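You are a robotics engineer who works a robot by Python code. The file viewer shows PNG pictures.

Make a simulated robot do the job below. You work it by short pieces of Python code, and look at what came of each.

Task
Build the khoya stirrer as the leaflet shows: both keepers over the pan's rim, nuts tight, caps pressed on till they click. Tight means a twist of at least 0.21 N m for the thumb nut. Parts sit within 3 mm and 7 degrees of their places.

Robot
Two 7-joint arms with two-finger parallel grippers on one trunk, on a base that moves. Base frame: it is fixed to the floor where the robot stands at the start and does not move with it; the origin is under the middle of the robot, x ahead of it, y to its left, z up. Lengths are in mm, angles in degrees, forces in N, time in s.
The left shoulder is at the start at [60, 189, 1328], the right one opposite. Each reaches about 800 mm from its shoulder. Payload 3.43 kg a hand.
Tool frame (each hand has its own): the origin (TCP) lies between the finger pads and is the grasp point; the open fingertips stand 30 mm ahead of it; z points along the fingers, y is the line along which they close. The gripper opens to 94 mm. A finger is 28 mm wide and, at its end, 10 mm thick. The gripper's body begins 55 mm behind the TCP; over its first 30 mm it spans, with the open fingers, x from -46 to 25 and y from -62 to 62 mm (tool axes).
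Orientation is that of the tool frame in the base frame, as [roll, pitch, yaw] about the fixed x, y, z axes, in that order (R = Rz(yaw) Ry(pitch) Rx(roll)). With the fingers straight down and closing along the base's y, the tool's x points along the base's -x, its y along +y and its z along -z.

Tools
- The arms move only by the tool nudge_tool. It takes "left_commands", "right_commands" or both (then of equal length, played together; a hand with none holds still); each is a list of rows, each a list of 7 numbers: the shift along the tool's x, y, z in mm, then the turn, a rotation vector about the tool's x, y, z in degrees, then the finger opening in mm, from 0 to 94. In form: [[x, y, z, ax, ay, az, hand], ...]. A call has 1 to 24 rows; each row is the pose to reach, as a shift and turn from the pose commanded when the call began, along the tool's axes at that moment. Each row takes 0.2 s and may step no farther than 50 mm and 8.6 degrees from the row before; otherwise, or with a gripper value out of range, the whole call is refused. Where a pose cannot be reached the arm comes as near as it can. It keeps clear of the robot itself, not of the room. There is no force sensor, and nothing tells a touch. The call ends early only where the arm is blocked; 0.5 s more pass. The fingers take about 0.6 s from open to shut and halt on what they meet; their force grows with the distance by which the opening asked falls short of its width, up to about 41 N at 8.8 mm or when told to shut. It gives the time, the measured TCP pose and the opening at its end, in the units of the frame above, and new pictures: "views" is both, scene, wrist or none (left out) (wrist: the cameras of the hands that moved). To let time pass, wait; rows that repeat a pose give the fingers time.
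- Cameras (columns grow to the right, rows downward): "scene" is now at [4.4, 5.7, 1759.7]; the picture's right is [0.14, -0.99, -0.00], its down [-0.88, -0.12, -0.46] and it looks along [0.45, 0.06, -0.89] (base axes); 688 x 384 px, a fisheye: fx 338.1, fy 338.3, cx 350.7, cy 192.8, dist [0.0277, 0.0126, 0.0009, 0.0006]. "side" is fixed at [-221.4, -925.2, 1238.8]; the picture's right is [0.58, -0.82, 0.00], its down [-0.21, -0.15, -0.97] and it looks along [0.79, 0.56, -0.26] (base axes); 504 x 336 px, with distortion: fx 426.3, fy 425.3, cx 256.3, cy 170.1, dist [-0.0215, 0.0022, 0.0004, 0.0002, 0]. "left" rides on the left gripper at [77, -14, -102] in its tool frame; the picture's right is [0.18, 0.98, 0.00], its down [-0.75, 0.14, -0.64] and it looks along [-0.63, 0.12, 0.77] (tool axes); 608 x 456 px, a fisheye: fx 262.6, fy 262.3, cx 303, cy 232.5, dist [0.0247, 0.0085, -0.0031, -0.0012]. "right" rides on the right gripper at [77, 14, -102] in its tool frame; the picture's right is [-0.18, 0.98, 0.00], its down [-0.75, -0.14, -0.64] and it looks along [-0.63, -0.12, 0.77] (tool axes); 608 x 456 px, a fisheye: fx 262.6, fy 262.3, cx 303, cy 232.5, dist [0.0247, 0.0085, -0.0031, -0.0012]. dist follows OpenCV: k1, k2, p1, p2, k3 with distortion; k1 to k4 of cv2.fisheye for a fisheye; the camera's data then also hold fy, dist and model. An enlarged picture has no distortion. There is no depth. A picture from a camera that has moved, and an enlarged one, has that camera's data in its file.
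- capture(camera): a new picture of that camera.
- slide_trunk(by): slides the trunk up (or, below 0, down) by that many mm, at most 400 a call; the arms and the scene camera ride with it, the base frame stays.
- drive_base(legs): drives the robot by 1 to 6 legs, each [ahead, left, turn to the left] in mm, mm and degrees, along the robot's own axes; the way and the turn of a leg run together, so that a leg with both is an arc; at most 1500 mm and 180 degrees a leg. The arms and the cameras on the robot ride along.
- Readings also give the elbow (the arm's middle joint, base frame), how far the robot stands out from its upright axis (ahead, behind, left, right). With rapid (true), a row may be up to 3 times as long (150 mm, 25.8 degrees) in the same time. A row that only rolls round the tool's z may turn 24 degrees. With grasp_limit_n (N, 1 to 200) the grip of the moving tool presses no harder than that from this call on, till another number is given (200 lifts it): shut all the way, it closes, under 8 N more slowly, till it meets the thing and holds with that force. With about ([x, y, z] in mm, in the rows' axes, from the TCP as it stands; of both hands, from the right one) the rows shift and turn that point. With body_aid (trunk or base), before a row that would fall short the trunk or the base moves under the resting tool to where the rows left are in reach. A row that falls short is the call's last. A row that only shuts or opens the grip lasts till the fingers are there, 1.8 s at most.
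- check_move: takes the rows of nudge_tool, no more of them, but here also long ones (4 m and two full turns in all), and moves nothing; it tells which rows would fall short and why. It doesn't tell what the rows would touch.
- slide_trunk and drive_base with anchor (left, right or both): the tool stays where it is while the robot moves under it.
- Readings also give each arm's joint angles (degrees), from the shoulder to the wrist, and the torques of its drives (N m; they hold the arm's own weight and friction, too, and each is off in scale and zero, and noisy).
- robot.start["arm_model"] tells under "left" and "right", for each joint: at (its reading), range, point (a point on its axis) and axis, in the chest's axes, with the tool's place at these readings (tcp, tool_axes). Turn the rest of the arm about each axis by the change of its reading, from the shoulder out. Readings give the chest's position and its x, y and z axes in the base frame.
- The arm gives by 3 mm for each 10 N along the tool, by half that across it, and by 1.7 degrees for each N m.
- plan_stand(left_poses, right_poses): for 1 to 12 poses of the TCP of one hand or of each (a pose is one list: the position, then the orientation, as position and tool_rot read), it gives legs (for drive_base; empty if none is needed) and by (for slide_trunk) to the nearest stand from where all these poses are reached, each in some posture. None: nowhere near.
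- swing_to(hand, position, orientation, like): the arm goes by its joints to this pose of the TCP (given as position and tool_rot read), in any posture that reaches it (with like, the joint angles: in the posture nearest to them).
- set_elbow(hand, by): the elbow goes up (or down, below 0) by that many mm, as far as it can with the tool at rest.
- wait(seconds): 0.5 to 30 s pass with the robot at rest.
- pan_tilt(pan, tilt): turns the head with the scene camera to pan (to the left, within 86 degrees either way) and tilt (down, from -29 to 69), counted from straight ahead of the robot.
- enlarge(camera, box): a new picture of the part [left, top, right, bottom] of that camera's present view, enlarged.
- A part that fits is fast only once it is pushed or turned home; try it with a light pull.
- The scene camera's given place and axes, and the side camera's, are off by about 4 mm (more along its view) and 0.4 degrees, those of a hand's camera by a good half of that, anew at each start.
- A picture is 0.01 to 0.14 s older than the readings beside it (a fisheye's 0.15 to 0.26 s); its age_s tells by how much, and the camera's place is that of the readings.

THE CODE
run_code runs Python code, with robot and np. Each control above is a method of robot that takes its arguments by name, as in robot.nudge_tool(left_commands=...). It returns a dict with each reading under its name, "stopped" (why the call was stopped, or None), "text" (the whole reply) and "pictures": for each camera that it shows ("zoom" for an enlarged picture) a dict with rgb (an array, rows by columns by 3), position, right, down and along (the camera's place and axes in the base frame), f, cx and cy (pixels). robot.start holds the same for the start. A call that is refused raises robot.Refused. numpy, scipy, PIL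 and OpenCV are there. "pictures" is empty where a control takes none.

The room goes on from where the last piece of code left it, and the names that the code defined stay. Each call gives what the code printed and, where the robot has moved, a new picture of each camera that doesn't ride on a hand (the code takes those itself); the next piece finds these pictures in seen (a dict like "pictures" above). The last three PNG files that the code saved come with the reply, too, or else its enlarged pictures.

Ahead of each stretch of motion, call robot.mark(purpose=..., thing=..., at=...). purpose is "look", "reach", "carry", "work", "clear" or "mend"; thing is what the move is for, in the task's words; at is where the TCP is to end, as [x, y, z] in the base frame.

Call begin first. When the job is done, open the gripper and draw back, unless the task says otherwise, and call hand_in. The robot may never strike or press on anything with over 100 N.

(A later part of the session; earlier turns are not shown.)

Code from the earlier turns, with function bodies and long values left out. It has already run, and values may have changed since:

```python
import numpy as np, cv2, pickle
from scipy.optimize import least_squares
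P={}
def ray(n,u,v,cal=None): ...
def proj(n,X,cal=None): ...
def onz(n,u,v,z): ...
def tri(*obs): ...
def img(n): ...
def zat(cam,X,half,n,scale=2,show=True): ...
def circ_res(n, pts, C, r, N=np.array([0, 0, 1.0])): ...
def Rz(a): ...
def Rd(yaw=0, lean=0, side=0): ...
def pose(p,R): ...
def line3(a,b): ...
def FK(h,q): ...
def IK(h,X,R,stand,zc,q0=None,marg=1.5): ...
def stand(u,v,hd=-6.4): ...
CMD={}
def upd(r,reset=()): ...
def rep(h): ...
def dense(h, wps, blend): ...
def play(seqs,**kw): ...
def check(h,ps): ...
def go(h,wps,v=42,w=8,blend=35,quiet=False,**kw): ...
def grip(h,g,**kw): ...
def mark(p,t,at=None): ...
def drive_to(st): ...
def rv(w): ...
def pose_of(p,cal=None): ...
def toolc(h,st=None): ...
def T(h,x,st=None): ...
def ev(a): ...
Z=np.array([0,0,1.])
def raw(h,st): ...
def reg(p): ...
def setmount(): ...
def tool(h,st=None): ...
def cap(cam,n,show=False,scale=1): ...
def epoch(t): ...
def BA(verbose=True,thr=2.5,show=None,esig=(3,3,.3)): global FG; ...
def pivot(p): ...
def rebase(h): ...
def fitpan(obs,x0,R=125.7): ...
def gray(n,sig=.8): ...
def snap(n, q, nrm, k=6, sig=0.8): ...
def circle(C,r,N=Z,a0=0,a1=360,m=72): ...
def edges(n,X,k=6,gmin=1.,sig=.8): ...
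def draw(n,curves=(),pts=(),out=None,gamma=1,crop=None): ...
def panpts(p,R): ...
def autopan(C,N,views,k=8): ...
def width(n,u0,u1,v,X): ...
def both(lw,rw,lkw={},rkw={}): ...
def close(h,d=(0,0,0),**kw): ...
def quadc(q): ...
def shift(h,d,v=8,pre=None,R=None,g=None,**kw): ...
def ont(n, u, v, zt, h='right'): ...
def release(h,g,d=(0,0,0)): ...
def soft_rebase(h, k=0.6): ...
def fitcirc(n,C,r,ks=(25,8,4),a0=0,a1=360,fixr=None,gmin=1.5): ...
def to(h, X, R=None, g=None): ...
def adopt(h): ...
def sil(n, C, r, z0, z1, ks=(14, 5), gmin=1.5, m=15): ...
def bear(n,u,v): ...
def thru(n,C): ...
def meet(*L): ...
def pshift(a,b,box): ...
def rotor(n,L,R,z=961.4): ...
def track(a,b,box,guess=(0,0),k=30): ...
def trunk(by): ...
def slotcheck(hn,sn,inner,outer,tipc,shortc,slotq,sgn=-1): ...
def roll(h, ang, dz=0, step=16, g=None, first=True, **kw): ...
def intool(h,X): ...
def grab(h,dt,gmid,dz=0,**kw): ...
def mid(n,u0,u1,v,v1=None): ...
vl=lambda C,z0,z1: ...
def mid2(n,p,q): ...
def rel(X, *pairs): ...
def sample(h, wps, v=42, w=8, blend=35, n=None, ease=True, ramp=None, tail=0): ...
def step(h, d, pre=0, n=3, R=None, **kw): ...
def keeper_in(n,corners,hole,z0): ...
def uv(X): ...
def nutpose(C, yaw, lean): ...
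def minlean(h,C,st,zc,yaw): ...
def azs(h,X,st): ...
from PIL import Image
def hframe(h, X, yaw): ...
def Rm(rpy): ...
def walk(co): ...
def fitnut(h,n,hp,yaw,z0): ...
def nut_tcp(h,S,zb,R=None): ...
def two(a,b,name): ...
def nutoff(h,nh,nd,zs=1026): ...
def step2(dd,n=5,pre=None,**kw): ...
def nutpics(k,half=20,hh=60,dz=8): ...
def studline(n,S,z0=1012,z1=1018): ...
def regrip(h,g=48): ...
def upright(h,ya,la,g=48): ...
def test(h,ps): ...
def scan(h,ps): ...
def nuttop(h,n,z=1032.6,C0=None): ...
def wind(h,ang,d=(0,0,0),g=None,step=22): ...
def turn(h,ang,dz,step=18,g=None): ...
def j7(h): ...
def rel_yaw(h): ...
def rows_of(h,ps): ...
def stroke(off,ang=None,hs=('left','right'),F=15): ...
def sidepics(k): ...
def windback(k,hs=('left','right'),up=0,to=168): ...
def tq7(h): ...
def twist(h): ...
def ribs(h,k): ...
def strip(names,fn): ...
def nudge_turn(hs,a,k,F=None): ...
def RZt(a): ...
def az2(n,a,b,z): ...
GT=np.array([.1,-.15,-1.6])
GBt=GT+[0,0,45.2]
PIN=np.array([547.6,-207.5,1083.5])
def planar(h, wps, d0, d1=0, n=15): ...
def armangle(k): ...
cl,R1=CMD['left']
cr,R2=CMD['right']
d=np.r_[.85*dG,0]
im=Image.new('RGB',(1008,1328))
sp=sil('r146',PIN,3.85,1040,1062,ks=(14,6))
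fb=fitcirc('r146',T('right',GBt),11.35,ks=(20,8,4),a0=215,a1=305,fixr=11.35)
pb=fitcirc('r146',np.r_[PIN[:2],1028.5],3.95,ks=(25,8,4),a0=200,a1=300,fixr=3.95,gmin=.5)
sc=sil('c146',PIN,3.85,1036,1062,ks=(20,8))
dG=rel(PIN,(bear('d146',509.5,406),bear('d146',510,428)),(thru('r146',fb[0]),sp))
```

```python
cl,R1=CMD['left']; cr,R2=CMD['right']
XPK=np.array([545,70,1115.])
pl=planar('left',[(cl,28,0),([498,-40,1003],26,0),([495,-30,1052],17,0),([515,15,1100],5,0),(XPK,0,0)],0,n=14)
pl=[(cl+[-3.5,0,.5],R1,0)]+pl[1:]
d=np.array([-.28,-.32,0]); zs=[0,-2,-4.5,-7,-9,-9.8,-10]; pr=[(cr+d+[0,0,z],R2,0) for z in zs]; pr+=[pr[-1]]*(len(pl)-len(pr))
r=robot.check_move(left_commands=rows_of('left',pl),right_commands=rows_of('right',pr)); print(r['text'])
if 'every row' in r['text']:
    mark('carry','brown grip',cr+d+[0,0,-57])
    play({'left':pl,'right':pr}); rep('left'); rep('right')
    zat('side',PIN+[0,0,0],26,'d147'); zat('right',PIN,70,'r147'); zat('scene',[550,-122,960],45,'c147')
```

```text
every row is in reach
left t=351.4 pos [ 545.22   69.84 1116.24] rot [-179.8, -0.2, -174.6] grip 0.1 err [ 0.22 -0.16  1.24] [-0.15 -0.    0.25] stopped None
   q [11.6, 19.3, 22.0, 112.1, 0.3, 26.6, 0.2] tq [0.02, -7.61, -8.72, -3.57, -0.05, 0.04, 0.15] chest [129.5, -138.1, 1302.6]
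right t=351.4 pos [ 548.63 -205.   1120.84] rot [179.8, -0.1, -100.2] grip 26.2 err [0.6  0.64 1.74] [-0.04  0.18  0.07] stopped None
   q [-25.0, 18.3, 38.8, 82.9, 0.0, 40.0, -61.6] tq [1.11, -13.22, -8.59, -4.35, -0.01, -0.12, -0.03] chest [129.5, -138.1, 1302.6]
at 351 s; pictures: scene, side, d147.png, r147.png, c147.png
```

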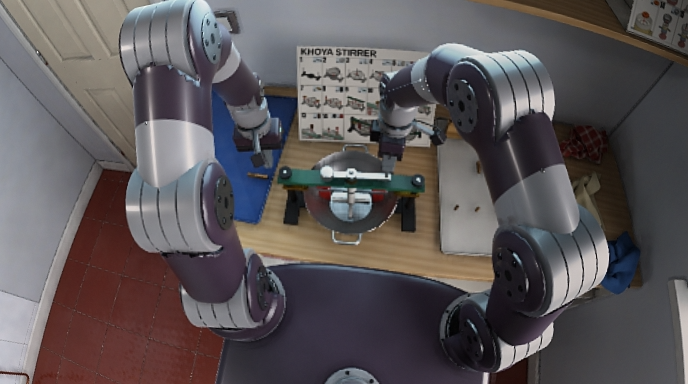

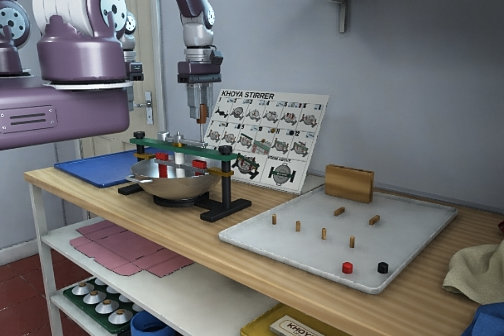

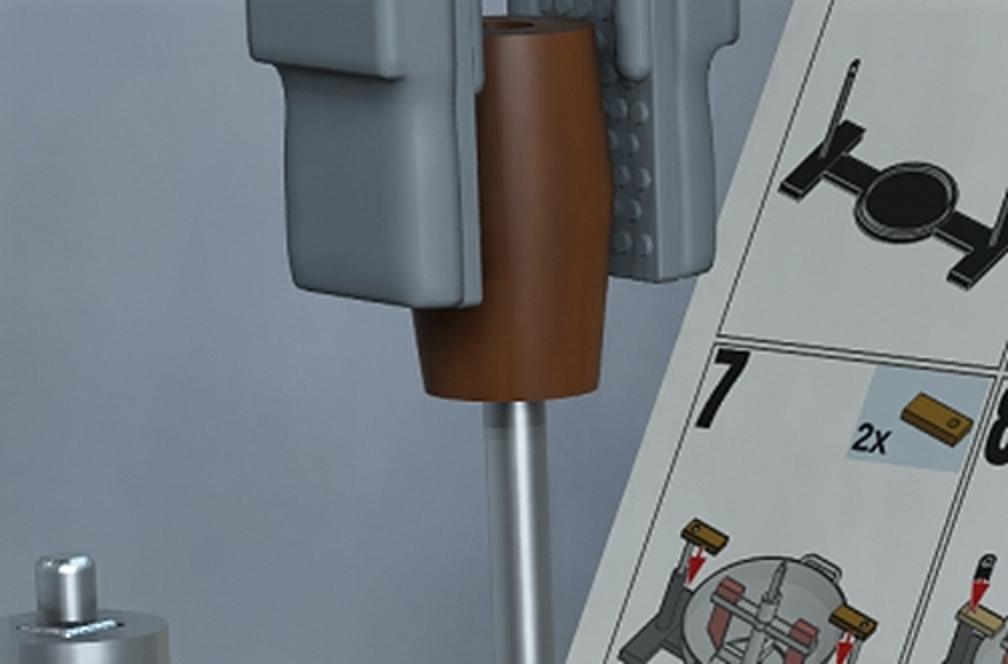

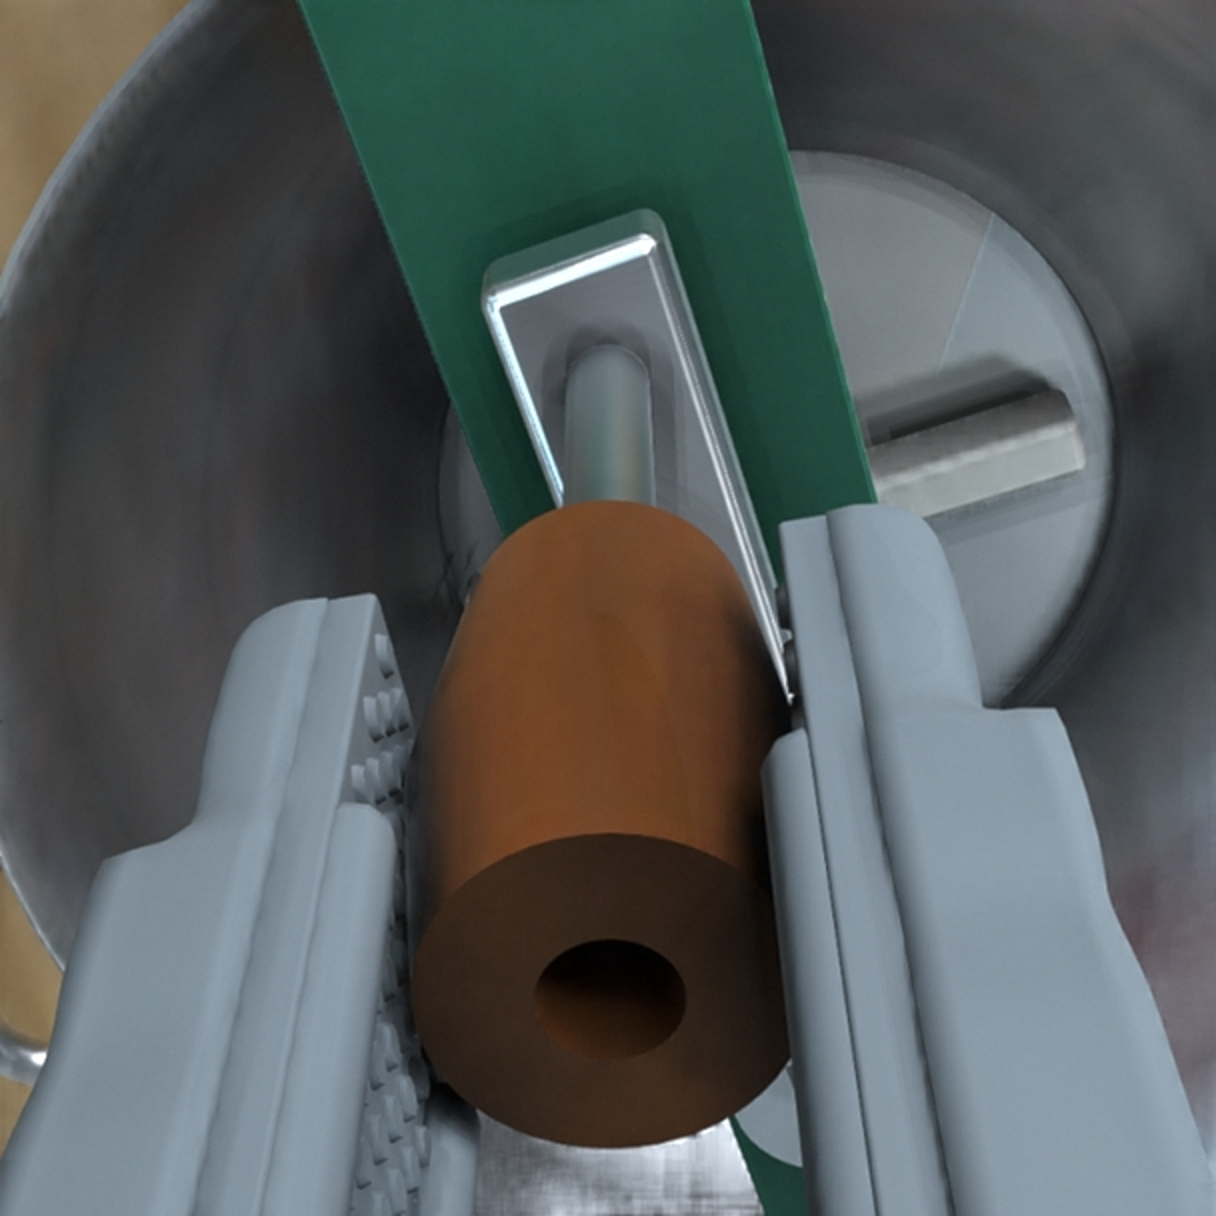

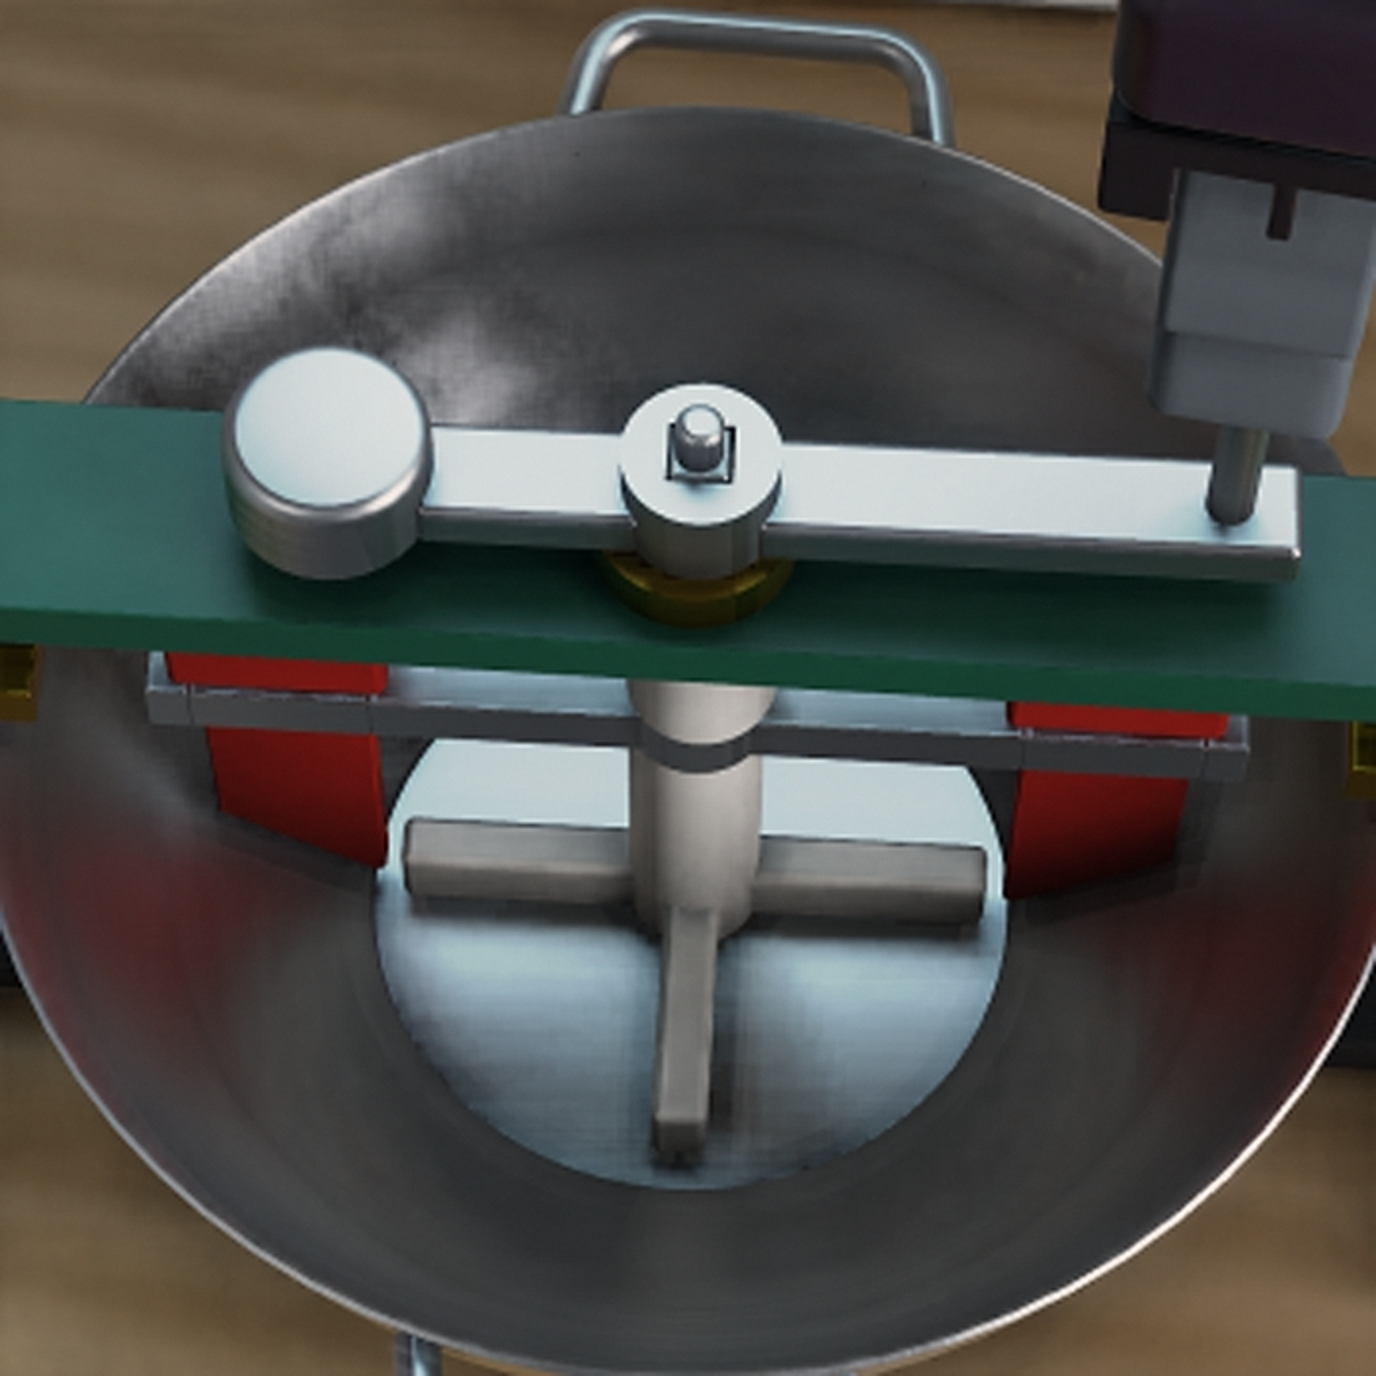

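```python
step('right',[0,0,-46.3],n=5)
zat('side',[548,-207,1055],26,'d148'); zat('right',PIN-[0,0,20],70,'r148')
```

```text
right t=352.9 pos [ 547.86 -203.93 1071.91] rot [179.8, -0.1, -100.2] grip 26.2 err [-0.17  1.72 -0.89] [-0.1   0.1   0.01] stopped None
   q [-25.1, 23.7, 41.4, 81.0, 0.0, 33.9, -61.5] tq [1.23, -14.26, -8.45, -3.75, 0.08, -0.14, -0.06] chest [129.6, -138.0, 1302.6]
at 353 s; pictures: scene, side, d148.png, r148.png
```

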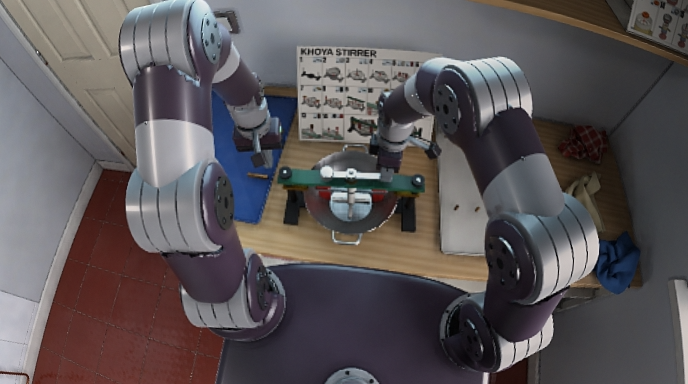

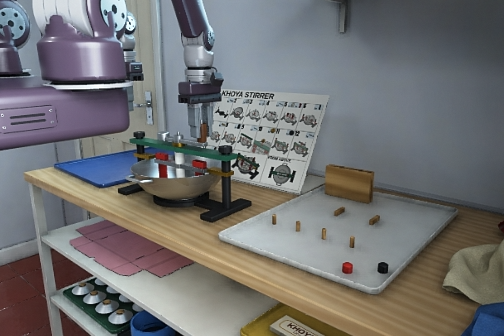

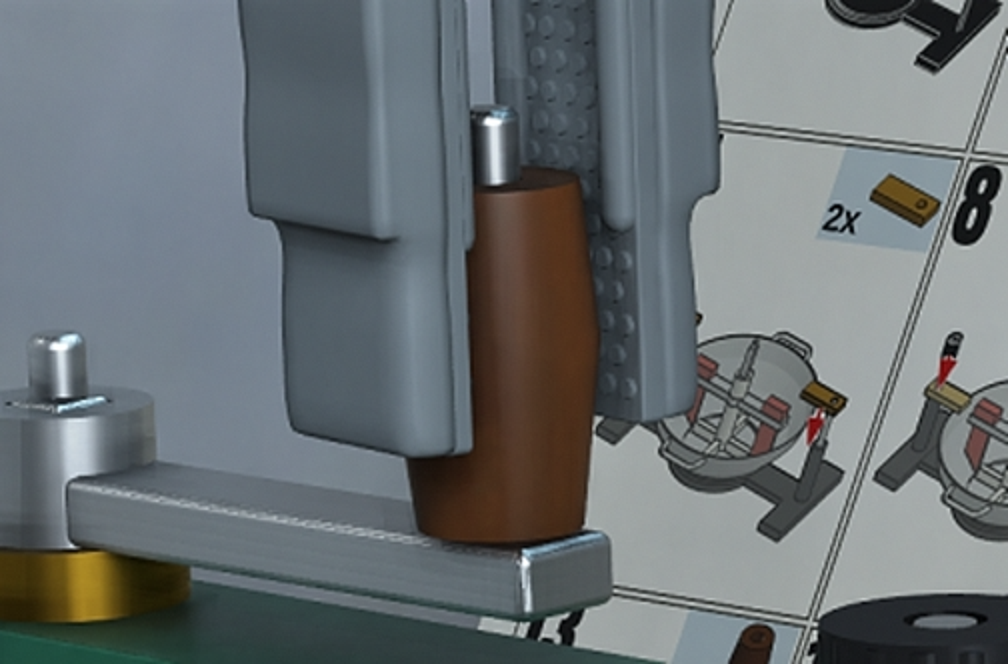

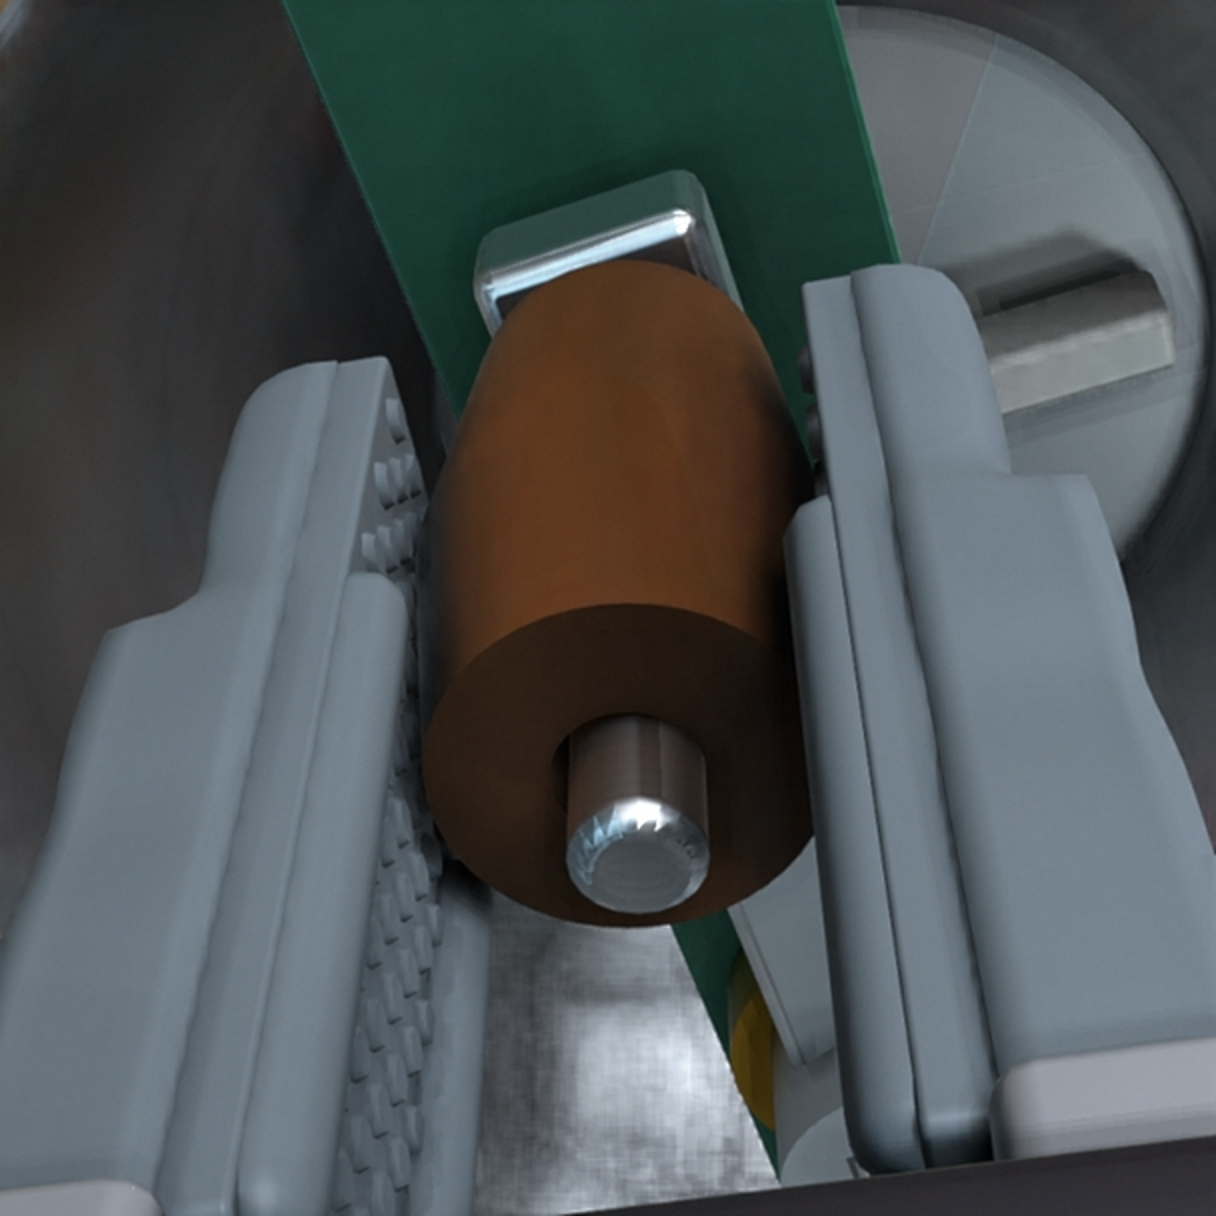

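```python
c,R=CMD['right']
mark('clear','brown grip',c+[0,0,60])
play({'right':[(c+[0,0,-.5],R,0),(c+[0,0,-.5],R,38)]})
zat('side',[548,-207,1055],26,'d149'); zat('side',[446,-682,875],34,'d150'); zat('scene',[446,-682,875],22,'c150')
```

```text
at 354 s; pictures: scene, side, d149.png, d150.png, c150.png
```

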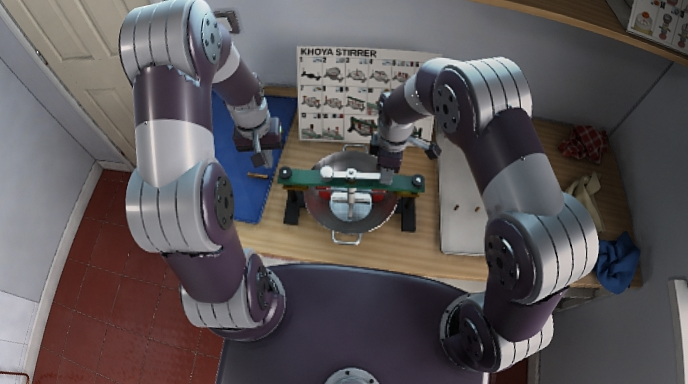

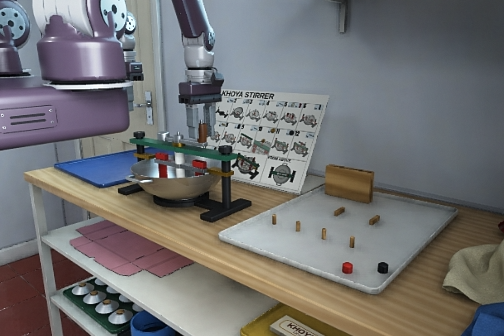

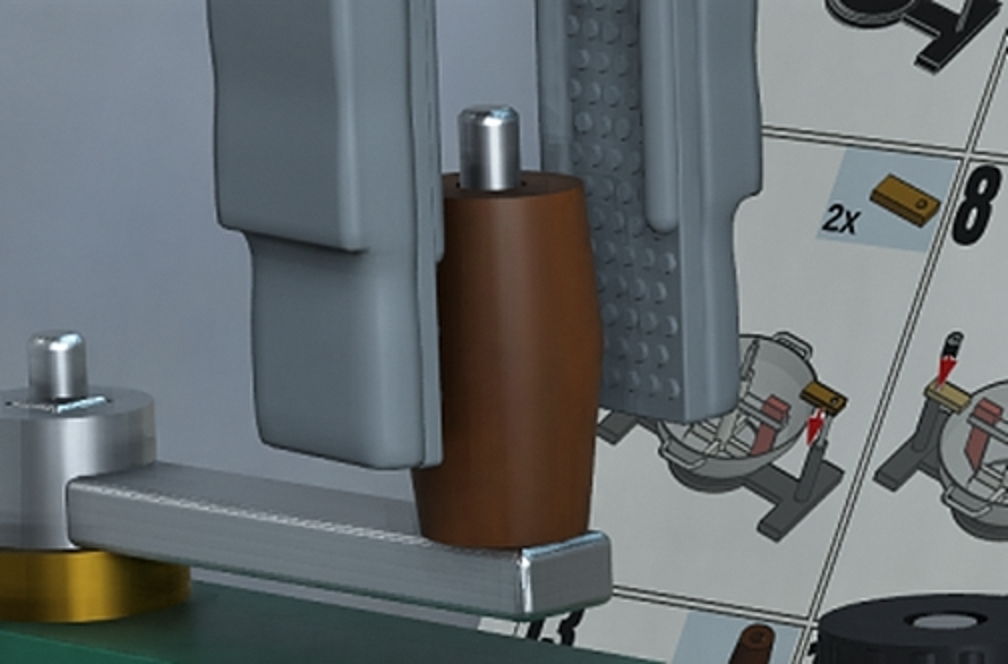

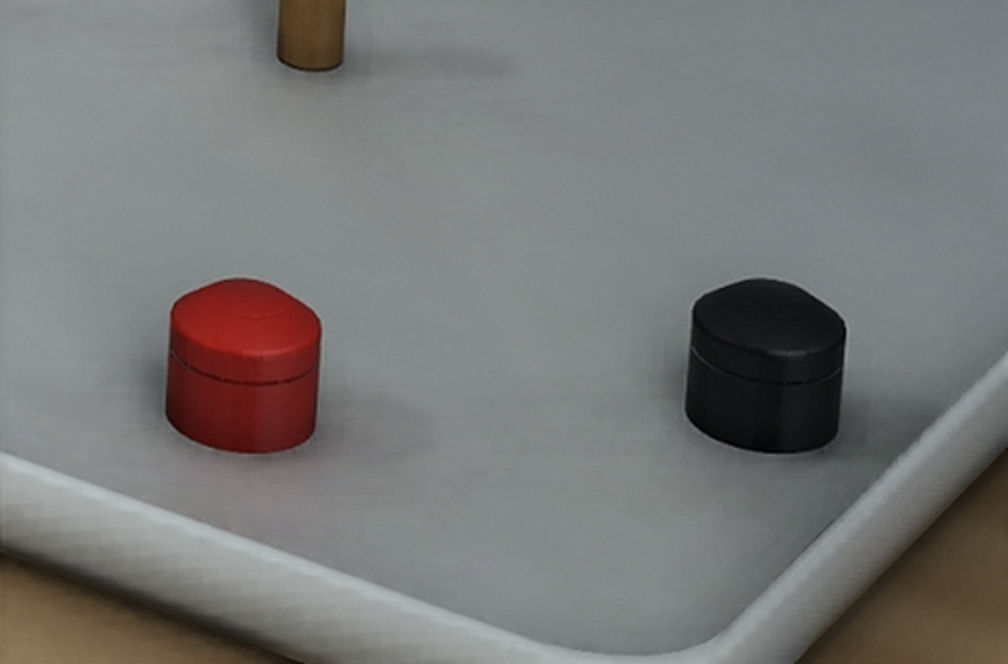

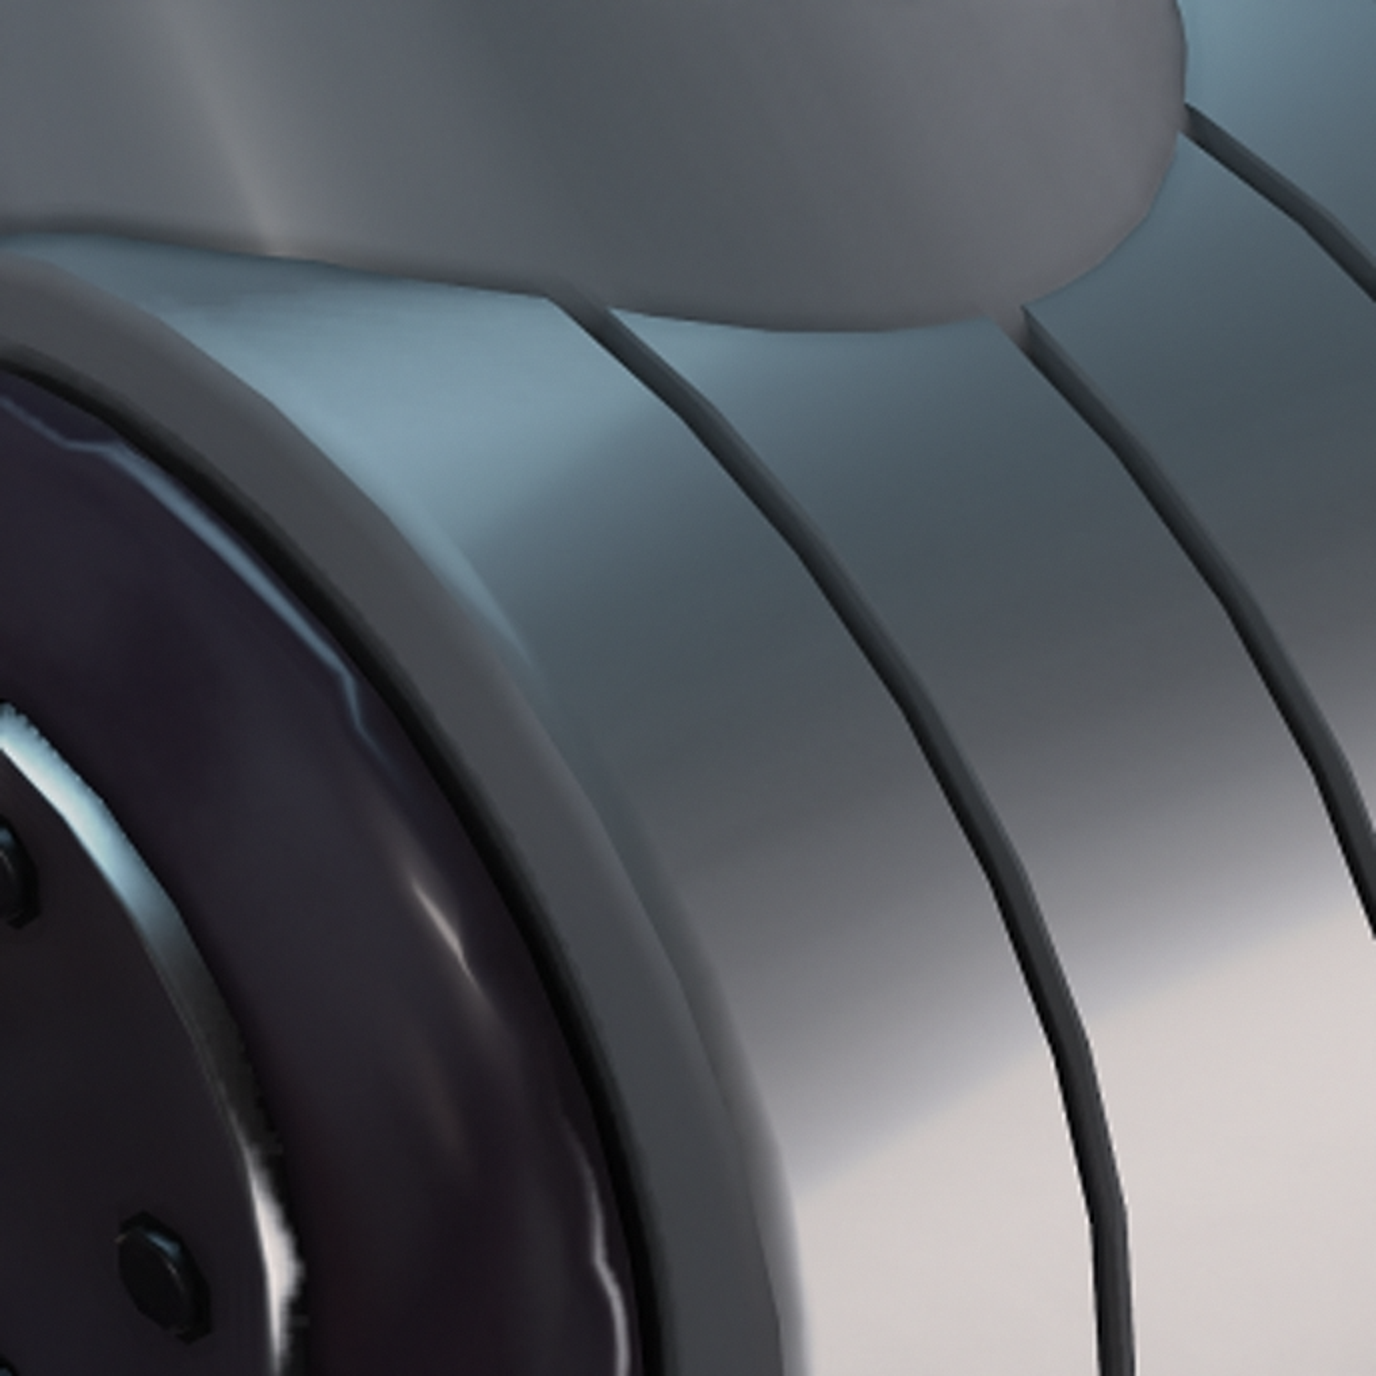

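```python
BC0=onz('d150',762,415,864.3); RC0=onz('d150',241.5,415,864.3); print(BC0,RC0,width('d150',686,839,410,BC0),width('d150',167,317,410,RC0))
print('scene earlier',onz('c102',1008,874,876)+[-.4,0,0],onz('c102',920,930,876))
for v_ in (325,355,290): 
    o,d=ray('d150',768,v_); D=np.linalg.norm((BC0-o)[:2]); print(v_,o[2]+d[2]/np.linalg.norm(d[:2])*D-864.3)
rim=[onz('d150',u,v,873) for u,v in [(800,560),(1000,362)]]; print(rim,[(r_-BC0)@ev(83.6) for r_ in rim])
soft_rebase('right',.5); c,R=CMD['right']
BC=np.array([464.3,-707.3,864.3]); RG=Rd(86); XG=np.r_[BC[:2],864.3+3+30+8]
wr=[(c+[0,0,62],R,38),(np.array([525,-380,1115.]),Rd(82),34),(XG+[0,0,105],RG,30),(XG,RG,30)]
pr=sample('right',wr,v=44,tail=1,blend=35); print(np.round([p[0] for p in pr]))
r=check('right',pr); print(r['text'])
if 'every row' in r['text']:
    mark('reach','black cap',XG-[0,0,8])
    play({'right':pr}); rep('right')
    zat('right',BC+[0,0,8],70,'r151'); zat('side',BC+[0,0,15],34,'d151')
```

```text
[ 463.97 -707.75  864.3 ] [ 427.92 -656.06  864.3 ] 17.844970360314207 17.85008085269334
scene earlier [ 461.55 -709.15  876.  ] [ 426.53 -657.18  876.  ]
325 12.035372764751173
355 8.071325819888443
290 16.647439390182058
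[array([ 417.85, -727.89,  873.  ]), array([ 477.06, -731.72,  873.  ])] [np.float64(-25.15446919494705), np.float64(-22.356285002038327)]
[[ 549. -206. 1082.]
 [ 549. -206. 1109.]
 [ 545. -235. 1130.]
 [ 539. -276. 1126.]
 [ 534. -317. 1122.]
 [ 528. -358. 1117.]
 [ 522. -398. 1109.]
 [ 515. -436. 1097.]
 [ 507. -476. 1084.]
 [ 500. -514. 1072.]
 [ 493. -553. 1060.]
 [ 486. -592. 1047.]
 [ 478. -631. 1035.]
 [ 471. -670. 1022.]
 [ 465. -702. 1000.]
 [ 464. -707.  959.]
 [ 464. -707.  930.]
 [ 464. -707.  914.]
 [ 464. -707.  907.]
 [ 464. -707.  905.]
 [ 464. -707.  905.]]
every row is in reach
right t=358.9 pos [ 464.52 -707.44  906.75] rot [-180.0, 0.0, -94.0] grip 30.4 err [ 0.22 -0.14  1.45] [0.12 0.02 0.12] stopped None
   q [44.8, 65.4, 30.7, 50.0, 0.1, 33.9, -137.5] tq [1.72, -17.81, -8.51, -3.95, 0.0, -0.08, -0.05] chest [129.6, -139.4, 1303.4]
at 359 s; pictures: scene, side, r151.png, d151.png
```

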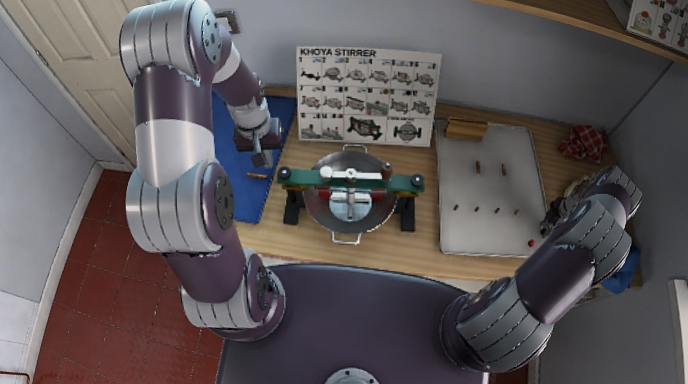

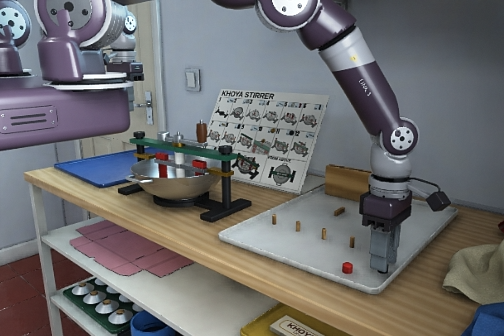

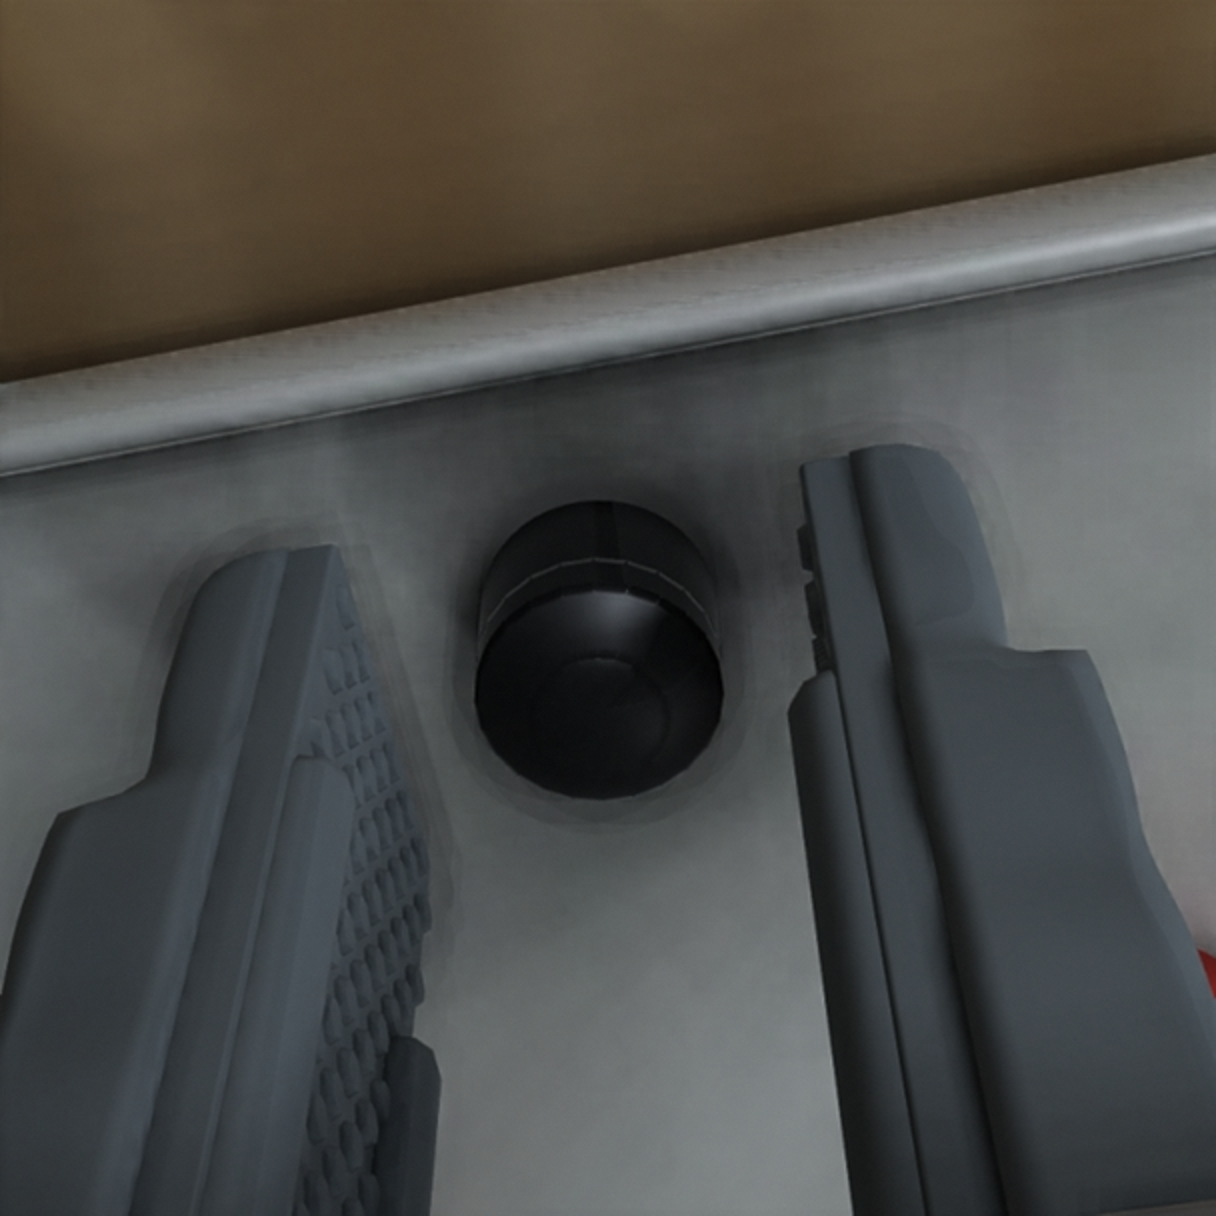

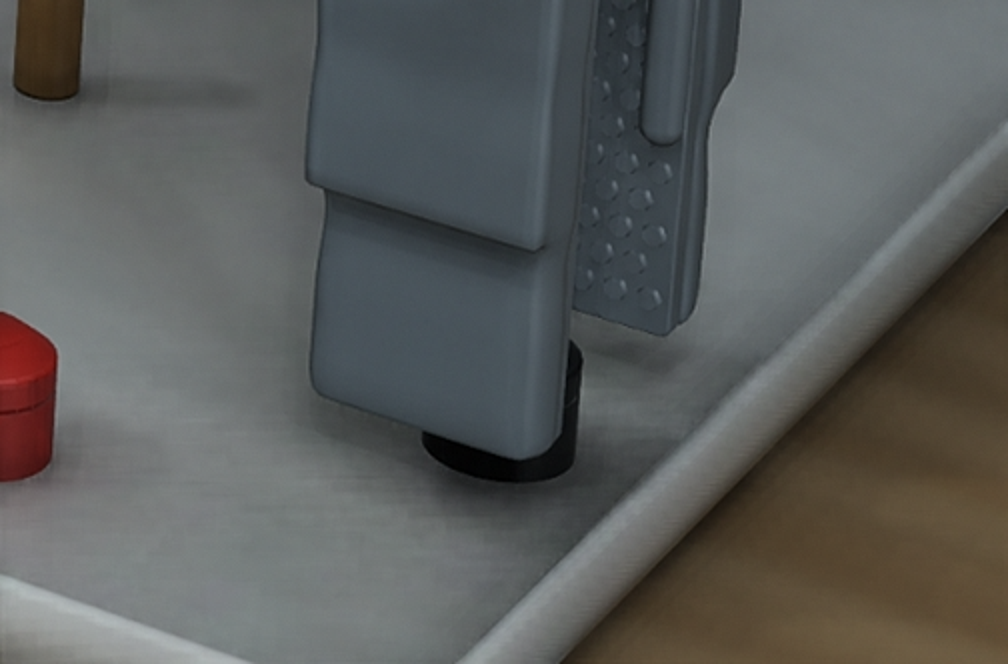

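```python
RCP=8.93
def fitcap(n,C0,h='right',k0=30):
    # C0: guess of the centre of the cap's bottom; fits bottom near arc and shoulder far arc
    o,R=tool(h,P[n]['state']); yaw=np.degrees(np.arctan2(-R[1,0],-R[0,0]))-10; x=np.array(C0,float)
    for k in (k0,10,5):
        e1=edges(n,circle(x,RCP,Z,yaw+180-55,yaw+180+55),k,.5); e2=edges(n,circle(x+[0,0,12],RCP,Z,yaw-75,yaw+75),k,.5)
        s=least_squares(lambda x:np.r_[circ_res(n,e1,x,RCP),circ_res(n,e2,x+[0,0,12],RCP)],x,loss='cauchy'); x=s.x
    print(n,'bottom',x,'tool',R.T@(x-o),np.median(np.abs(s.fun)).round(2),len(e1),len(e2)); return x,R.T@(x-o)
Xc,tc=fitcap('r151',onz('r151',599,694,876.3)-[0,0,12],k0=10)
print(tri(('r151',599,694),('d151',500.5,356)))
```

```text
r151 bottom [ 464.88 -707.13  866.44] tool [-0.24 -0.36 40.31] 0.25 72 72
(array([ 465.23, -706.2 ,  875.59]), array([0.68, 0.68]))
at 359 s; pictures: none, as the robot has not moved
```

```python
c,R=CMD['right']; c2=c+R@[-.3,-.3,0]*[1,1,0]+[0,0,-7.7]
play({'right':[(c+(c2-c)*.65,R,27),(c2,R,24),(c2,R,0)]}); rep('right')
zat('right',T('right',[0,0,25]),55,'r152'); zat('side',BC+[0,0,15],34,'d152')
Xc,tc=fitcap('r152',T('right',[0,0,33]),k0=25)
```

```text
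right t=360.2 pos [ 464.16 -706.17  898.08] rot [179.8, 0.2, -93.8] grip 16.8 err [-0.46  0.85  0.48] [0.27 0.19 0.16] stopped None
   q [44.7, 67.0, 30.3, 48.9, 0.1, 33.9, -137.4] tq [1.13, -18.32, -8.04, -3.85, 0.01, -0.13, -0.06] chest [129.6, -139.5, 1303.4]
r152 bottom [ 463.8 -708.   866.8] tool [ 1.98  0.13 31.28] 0.39 66 64
at 360 s; pictures: scene, side, r152.png, d152.png
```

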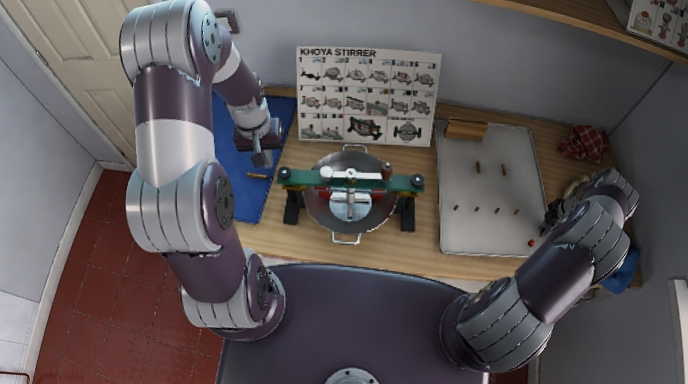

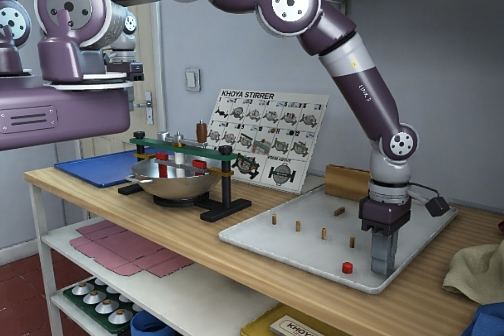

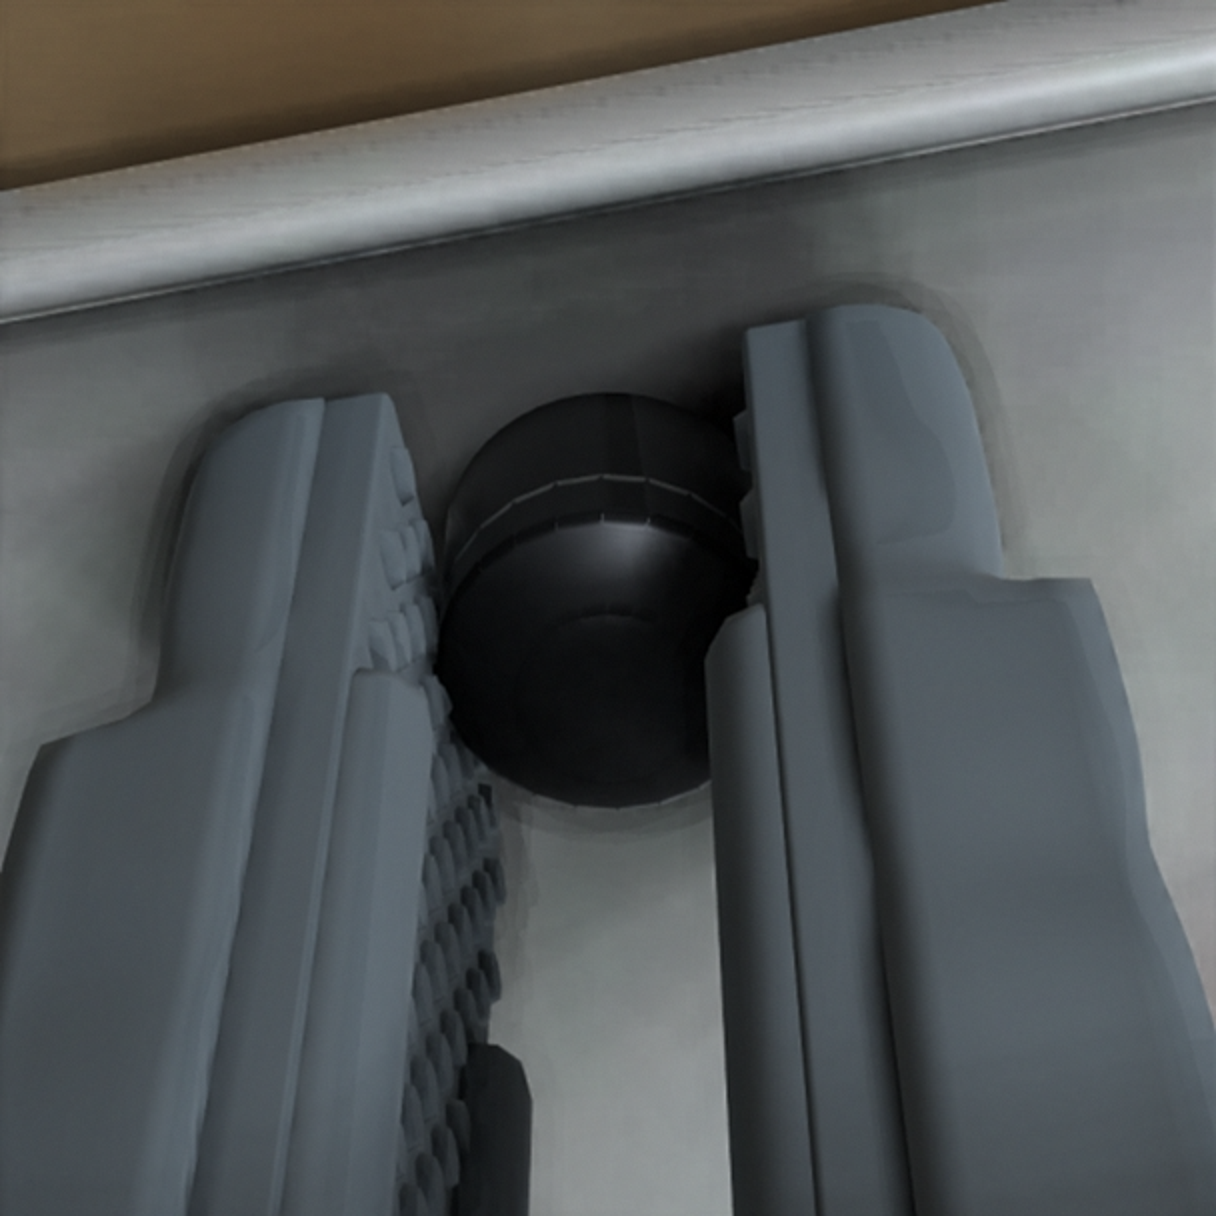

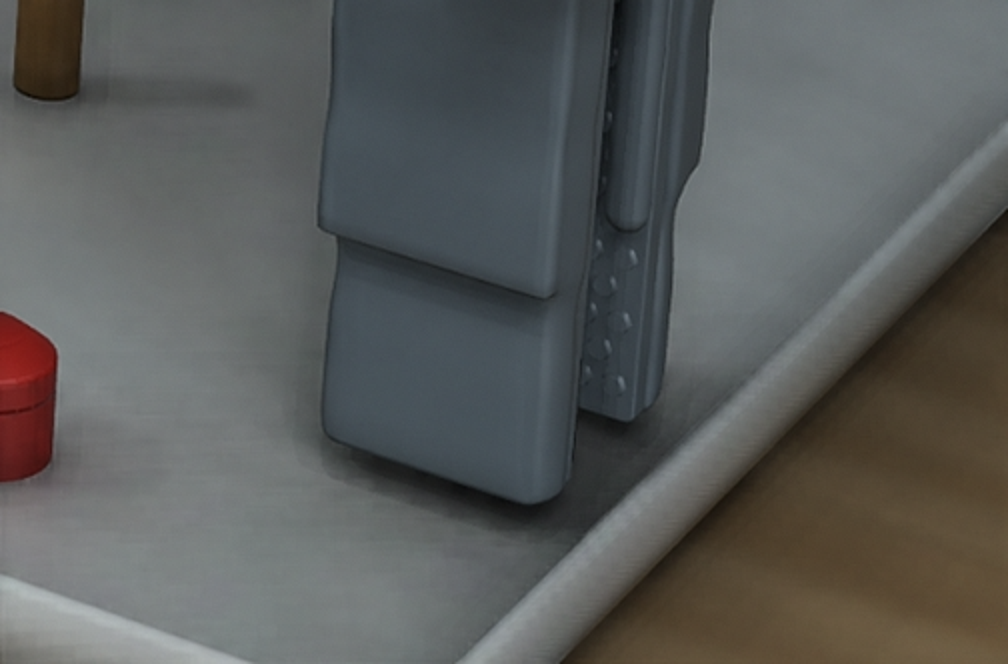

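```python
CB=np.array([1.0,0,33.]); SHF=np.array([550.8,-122.5,1045.4])
soft_rebase('right',.5); c,R=CMD['right']; RC=Rz(11)@R
XH=SHF+[0,0,8]-RC@CB
wr=[(c+[0,0,80],R,0),(np.array([520,-400,1132.]),Rz(6)@R,0),(XH+[0,0,48],RC,0),(XH,RC,0)]
pr=sample('right',wr,v=44,tail=1,blend=28); print(np.round([p[0] for p in pr]))
r=check('right',pr); print(r['text'])
if 'every row' in r['text']:
    mark('carry','black cap',XH-[0,0,16])
    play({'right':pr}); rep('right')
    zat('right',SHF+[0,0,4],55,'r153'); zat('side',SHF+[0,0,6],18,'d153'); zat('left',SHF+[0,0,5],36,'l153')
```

```text
[[ 464. -707.  909.]
 [ 464. -707.  937.]
 [ 466. -698.  978.]
 [ 472. -662. 1000.]
 [ 479. -624. 1020.]
 [ 486. -586. 1038.]
 [ 493. -548. 1058.]
 [ 500. -510. 1077.]
 [ 507. -472. 1096.]
 [ 514. -435. 1115.]
 [ 520. -395. 1130.]
 [ 525. -352. 1132.]
 [ 530. -310. 1133.]
 [ 535. -266. 1133.]
 [ 539. -224. 1134.]
 [ 544. -181. 1134.]
 [ 549. -138. 1134.]
 [ 551. -122. 1112.]
 [ 551. -122. 1095.]
 [ 551. -122. 1088.]
 [ 551. -122. 1087.]
 [ 551. -122. 1086.]]
every row is in reach
right t=365.4 pos [ 550.58 -121.51 1085.71] rot [-179.8, -0.2, -83.4] grip 16.8 err [-0.17  0.06 -0.69] [-0.33 -0.21 -0.25] stopped None
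   q [-35.4, 30.1, 34.3, 76.0, -0.4, 39.4, -67.7] tq [1.07, -14.96, -8.84, -4.31, -0.13, -0.1, -0.05] chest [130.7, -138.3, 1302.0]
at 365 s; pictures: scene, side, r153.png, d153.png, l153.png
```

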